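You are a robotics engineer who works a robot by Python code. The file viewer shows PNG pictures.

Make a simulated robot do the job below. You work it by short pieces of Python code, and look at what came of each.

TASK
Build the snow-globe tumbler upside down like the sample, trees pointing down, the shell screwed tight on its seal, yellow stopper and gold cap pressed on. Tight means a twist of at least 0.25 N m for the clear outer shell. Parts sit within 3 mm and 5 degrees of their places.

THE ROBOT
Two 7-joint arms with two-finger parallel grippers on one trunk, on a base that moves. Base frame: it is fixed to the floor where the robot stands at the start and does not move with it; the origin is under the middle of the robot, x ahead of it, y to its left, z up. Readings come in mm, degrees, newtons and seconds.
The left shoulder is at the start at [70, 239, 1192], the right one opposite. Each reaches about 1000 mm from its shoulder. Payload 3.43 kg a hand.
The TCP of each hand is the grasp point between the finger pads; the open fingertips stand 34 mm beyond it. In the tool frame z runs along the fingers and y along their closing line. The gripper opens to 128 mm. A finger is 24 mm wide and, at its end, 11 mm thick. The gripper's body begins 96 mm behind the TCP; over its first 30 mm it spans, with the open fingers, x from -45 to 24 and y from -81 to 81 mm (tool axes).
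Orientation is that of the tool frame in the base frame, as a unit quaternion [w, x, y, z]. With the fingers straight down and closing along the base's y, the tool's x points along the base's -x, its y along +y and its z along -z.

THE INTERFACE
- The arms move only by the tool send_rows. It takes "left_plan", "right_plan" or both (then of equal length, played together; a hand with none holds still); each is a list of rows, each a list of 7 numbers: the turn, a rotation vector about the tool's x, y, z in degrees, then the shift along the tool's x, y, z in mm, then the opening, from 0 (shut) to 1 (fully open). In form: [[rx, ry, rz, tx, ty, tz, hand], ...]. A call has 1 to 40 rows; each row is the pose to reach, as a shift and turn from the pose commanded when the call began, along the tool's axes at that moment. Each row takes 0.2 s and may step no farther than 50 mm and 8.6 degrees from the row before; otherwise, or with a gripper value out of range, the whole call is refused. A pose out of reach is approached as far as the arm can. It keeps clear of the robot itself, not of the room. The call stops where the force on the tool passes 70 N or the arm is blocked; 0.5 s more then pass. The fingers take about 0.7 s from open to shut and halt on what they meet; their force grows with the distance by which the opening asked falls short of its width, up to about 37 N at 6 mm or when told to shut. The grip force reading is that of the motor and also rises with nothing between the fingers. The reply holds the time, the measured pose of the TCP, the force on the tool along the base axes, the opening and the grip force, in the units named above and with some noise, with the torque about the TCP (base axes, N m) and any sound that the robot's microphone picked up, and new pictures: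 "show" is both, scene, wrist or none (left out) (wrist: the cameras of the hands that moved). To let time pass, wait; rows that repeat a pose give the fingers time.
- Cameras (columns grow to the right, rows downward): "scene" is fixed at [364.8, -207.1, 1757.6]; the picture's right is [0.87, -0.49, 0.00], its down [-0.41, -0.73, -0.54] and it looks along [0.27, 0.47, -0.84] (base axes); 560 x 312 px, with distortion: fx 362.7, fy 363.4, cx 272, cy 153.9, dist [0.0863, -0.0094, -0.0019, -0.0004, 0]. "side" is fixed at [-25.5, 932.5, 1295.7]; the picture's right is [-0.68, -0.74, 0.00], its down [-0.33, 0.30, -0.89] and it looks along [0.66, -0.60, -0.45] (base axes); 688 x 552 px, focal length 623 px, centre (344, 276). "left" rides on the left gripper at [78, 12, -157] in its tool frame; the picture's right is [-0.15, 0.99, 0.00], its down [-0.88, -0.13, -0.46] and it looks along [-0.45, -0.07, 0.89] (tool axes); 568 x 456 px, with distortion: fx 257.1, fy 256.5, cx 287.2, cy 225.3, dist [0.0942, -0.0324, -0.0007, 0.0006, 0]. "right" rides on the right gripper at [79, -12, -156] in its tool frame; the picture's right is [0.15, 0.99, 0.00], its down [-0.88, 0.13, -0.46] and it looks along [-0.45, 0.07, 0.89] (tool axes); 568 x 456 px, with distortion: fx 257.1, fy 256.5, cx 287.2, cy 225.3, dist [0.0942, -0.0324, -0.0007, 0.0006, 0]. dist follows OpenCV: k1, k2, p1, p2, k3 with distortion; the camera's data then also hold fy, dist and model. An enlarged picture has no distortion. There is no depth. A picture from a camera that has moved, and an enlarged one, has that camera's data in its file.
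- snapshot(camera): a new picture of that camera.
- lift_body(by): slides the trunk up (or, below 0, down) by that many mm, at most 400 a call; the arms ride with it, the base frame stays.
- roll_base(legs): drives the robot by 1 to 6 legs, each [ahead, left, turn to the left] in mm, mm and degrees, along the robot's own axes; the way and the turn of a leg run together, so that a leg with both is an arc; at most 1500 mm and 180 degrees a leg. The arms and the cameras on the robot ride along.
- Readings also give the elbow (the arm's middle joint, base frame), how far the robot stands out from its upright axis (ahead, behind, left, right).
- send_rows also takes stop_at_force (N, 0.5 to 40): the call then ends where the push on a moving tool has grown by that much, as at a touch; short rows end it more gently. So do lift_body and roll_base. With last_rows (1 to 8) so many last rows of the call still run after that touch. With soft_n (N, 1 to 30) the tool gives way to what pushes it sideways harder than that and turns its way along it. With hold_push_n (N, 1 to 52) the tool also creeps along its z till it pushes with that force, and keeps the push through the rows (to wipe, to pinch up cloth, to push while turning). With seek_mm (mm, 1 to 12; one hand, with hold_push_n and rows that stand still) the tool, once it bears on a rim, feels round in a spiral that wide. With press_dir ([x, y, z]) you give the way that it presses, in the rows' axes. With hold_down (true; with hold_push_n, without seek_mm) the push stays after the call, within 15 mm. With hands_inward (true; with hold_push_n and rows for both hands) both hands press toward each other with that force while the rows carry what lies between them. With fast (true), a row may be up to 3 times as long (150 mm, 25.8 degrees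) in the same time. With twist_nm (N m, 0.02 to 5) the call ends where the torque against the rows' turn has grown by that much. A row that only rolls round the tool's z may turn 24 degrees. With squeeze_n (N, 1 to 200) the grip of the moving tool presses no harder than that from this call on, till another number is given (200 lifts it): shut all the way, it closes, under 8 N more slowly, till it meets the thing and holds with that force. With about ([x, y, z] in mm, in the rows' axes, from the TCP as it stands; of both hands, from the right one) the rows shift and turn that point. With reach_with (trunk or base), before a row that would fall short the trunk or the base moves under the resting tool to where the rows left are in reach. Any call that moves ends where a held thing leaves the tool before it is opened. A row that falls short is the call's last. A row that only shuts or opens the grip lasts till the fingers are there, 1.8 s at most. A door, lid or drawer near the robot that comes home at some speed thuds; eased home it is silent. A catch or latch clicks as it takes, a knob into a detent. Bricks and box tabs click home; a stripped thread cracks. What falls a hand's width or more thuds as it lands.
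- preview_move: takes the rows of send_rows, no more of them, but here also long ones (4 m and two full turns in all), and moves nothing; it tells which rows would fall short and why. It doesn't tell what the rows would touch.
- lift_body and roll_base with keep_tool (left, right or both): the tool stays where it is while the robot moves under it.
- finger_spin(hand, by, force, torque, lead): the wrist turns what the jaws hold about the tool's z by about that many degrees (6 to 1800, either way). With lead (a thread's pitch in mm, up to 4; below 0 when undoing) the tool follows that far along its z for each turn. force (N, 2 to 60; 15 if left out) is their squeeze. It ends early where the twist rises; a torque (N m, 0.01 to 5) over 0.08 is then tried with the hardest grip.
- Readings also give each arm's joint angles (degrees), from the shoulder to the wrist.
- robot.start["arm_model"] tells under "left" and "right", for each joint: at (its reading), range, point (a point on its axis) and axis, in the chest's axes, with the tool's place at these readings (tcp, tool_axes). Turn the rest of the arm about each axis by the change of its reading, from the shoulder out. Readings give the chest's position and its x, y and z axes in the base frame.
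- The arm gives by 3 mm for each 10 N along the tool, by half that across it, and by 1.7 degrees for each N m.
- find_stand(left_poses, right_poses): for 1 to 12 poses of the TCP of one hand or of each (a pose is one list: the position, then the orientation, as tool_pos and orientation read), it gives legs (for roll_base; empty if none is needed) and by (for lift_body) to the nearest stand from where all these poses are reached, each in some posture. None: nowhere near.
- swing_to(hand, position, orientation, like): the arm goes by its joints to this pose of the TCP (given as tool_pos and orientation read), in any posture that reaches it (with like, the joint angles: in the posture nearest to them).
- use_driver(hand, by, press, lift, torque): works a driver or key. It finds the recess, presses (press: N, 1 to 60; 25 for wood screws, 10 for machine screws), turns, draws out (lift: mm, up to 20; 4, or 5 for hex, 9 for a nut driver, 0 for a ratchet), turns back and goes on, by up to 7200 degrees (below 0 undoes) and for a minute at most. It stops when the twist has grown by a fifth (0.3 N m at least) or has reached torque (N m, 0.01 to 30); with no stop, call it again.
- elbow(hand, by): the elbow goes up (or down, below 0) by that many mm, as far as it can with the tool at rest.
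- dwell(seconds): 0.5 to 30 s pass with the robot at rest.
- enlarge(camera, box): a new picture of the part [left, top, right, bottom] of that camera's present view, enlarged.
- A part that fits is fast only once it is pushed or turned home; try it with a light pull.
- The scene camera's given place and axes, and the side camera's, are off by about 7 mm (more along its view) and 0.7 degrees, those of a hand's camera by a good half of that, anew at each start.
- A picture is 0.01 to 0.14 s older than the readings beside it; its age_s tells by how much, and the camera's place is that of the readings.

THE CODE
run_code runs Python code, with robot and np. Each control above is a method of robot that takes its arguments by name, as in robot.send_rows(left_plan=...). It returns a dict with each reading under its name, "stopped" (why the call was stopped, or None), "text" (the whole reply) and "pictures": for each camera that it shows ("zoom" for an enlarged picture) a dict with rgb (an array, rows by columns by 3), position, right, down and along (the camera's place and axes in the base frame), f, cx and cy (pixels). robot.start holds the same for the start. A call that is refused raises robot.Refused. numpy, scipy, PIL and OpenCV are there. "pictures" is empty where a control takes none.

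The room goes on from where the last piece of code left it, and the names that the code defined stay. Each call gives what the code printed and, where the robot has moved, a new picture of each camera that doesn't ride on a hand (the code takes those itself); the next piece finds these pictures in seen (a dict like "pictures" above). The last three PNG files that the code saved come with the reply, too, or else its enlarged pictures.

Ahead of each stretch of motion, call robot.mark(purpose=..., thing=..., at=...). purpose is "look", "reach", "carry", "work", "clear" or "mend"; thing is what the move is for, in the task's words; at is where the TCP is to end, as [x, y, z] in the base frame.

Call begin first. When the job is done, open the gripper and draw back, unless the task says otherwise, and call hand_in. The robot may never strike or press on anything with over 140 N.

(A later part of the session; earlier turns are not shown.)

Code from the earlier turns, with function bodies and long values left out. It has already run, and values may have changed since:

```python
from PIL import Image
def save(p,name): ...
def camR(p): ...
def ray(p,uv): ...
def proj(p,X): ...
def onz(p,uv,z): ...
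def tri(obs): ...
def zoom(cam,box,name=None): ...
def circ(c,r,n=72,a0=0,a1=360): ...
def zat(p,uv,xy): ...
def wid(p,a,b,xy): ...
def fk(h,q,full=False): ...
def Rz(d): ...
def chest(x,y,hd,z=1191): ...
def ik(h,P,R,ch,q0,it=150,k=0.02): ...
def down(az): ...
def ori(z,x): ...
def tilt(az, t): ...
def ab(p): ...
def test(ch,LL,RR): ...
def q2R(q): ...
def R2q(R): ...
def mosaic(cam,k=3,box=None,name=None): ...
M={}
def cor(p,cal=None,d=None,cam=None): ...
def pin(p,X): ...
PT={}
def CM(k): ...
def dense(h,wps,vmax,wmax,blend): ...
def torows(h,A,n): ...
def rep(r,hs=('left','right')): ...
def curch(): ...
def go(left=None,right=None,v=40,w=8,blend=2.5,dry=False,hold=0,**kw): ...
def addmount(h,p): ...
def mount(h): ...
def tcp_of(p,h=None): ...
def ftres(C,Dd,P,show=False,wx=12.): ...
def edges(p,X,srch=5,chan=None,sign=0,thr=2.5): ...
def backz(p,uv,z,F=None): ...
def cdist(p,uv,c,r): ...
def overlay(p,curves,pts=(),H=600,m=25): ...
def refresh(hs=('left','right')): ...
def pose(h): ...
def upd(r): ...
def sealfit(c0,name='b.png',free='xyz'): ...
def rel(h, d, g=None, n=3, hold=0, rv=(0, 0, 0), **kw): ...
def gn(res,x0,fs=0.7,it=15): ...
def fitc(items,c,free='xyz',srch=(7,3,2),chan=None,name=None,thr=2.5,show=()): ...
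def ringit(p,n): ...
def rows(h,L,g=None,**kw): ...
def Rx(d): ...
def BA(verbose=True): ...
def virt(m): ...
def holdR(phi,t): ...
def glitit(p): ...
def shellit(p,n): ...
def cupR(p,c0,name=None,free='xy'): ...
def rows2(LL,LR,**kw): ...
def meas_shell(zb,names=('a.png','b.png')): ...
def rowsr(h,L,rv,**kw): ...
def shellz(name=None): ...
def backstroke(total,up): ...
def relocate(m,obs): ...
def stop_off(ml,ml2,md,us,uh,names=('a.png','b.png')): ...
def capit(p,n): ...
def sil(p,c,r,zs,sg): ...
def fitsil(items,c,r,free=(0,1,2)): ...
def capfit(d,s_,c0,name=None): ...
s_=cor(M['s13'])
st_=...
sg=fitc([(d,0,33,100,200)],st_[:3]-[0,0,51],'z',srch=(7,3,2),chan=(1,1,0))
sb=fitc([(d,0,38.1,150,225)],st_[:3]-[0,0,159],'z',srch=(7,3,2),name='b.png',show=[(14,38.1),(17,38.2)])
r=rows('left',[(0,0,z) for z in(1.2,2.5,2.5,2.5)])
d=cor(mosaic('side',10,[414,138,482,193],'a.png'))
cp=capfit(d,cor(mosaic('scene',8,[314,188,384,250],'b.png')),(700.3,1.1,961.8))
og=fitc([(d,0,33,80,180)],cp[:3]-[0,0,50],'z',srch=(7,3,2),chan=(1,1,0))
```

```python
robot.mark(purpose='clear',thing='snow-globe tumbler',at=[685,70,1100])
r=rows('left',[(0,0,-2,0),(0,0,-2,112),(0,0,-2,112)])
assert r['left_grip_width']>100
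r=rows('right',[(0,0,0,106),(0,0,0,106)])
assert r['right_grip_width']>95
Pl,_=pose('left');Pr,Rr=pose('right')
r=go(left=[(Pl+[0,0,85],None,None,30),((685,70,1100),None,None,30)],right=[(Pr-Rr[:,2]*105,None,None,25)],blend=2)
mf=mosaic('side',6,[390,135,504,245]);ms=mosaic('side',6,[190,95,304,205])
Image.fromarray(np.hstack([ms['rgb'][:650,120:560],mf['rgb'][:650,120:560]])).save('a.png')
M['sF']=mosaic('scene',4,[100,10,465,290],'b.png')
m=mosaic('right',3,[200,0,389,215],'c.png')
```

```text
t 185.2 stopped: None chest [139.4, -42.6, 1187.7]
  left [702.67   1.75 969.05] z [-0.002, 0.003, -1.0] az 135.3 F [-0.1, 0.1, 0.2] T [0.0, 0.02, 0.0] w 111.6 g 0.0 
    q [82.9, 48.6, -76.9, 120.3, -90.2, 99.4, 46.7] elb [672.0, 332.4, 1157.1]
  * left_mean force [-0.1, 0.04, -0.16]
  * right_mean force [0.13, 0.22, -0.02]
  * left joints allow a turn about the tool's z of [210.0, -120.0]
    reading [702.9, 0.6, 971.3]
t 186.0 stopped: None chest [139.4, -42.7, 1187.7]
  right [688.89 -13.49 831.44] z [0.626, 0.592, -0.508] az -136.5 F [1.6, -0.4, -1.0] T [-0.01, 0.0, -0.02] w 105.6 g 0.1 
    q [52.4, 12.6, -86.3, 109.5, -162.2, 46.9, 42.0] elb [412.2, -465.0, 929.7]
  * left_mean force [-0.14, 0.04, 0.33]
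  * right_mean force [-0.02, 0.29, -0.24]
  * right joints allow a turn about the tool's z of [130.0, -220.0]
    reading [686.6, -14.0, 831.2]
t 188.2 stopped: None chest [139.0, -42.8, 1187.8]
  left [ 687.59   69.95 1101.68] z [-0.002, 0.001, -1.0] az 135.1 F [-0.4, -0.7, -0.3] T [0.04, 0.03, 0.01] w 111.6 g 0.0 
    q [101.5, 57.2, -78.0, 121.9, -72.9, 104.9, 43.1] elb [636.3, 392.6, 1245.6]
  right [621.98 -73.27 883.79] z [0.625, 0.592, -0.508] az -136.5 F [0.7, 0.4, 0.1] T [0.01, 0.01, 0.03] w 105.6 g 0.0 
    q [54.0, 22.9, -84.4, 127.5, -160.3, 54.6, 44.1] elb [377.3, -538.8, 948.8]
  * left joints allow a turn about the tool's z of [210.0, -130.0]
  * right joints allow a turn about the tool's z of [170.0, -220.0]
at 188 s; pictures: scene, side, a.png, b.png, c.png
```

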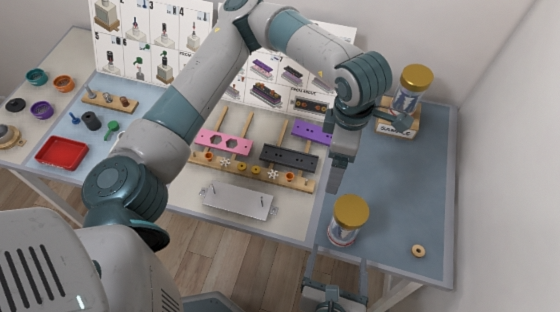

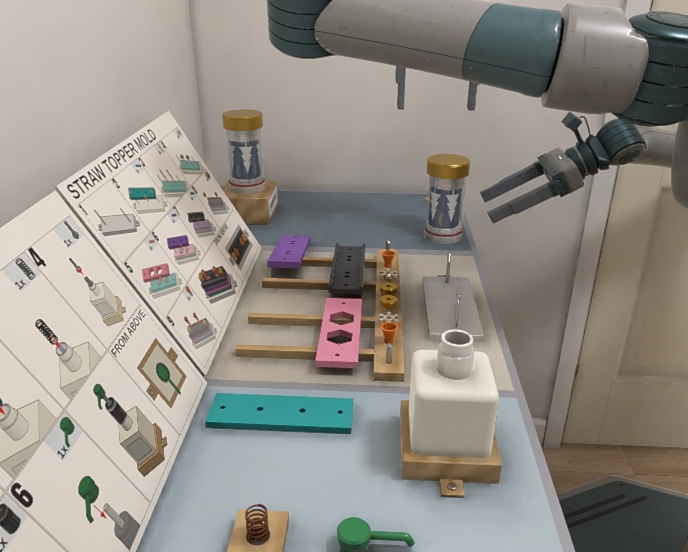

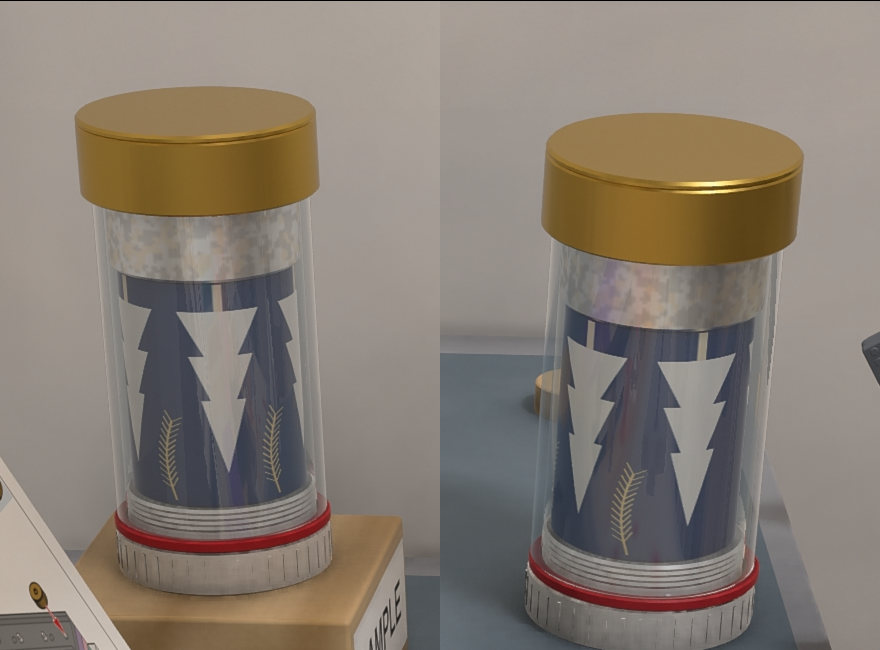

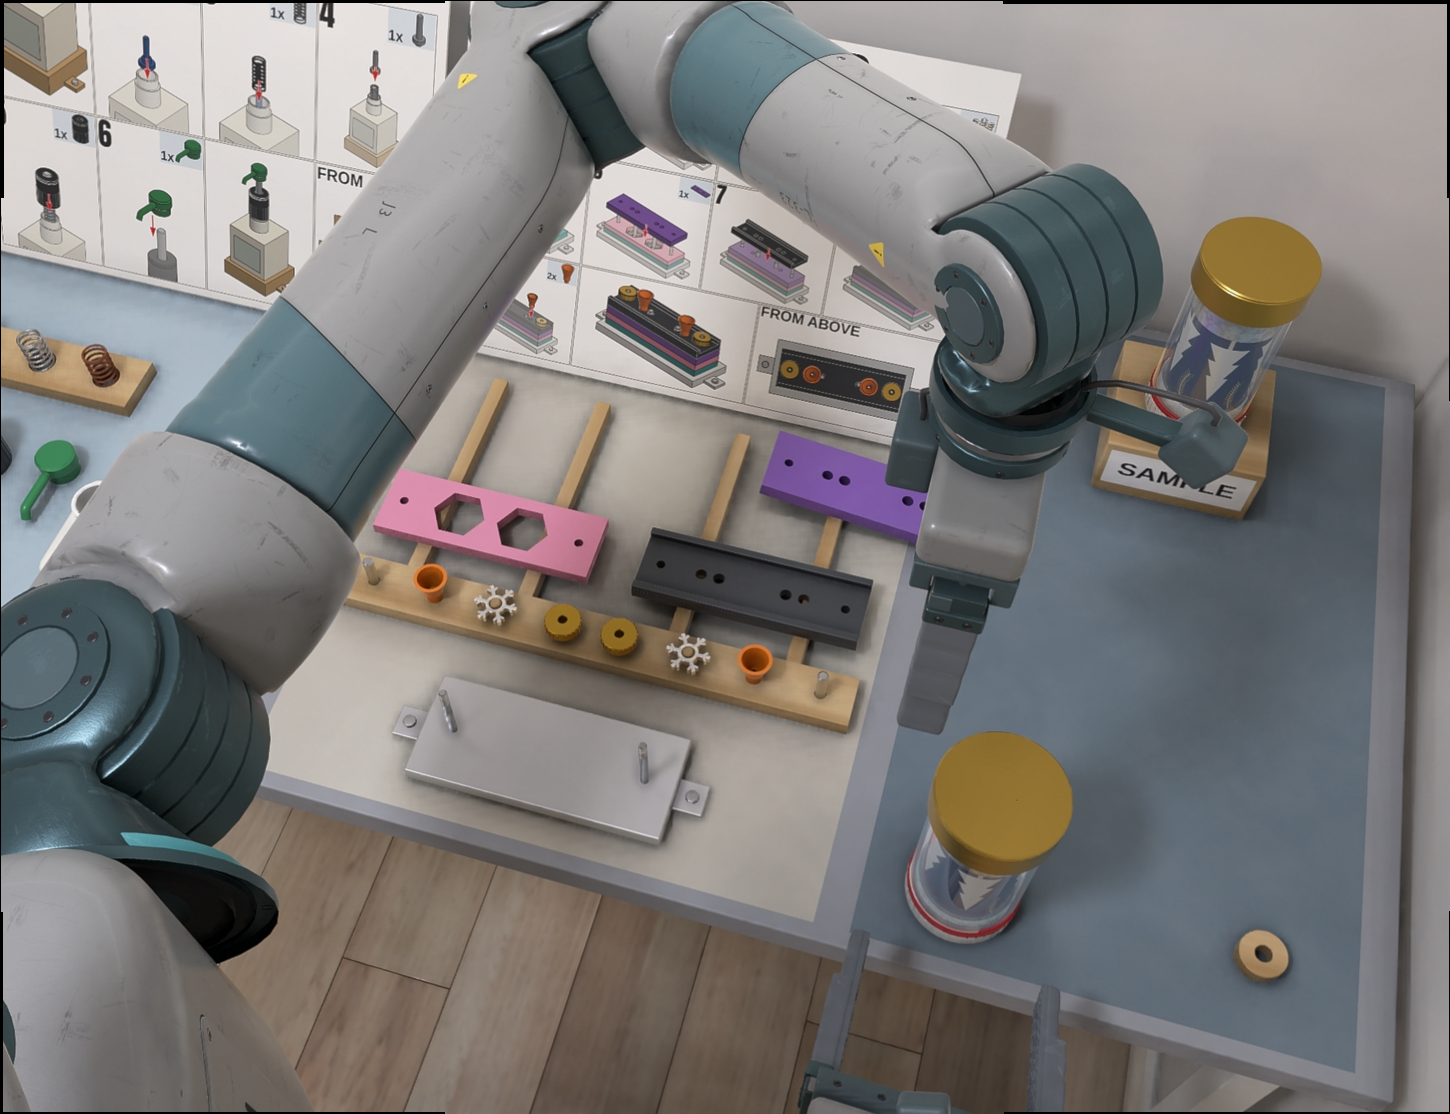

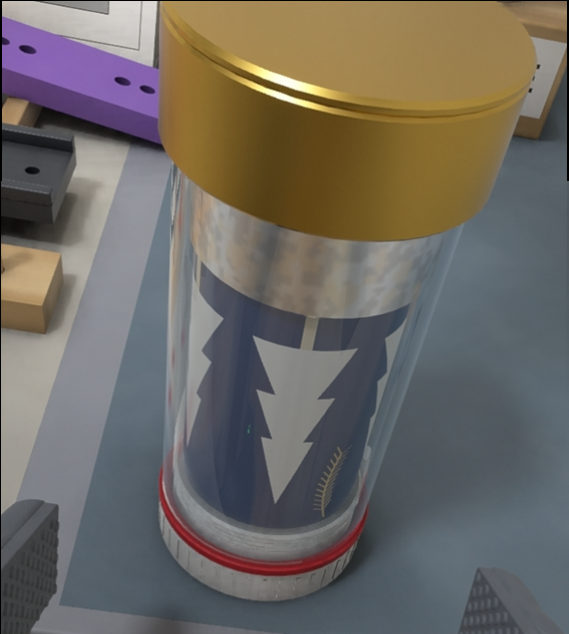

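Request:
hand_in()

```text
Handed in.
```

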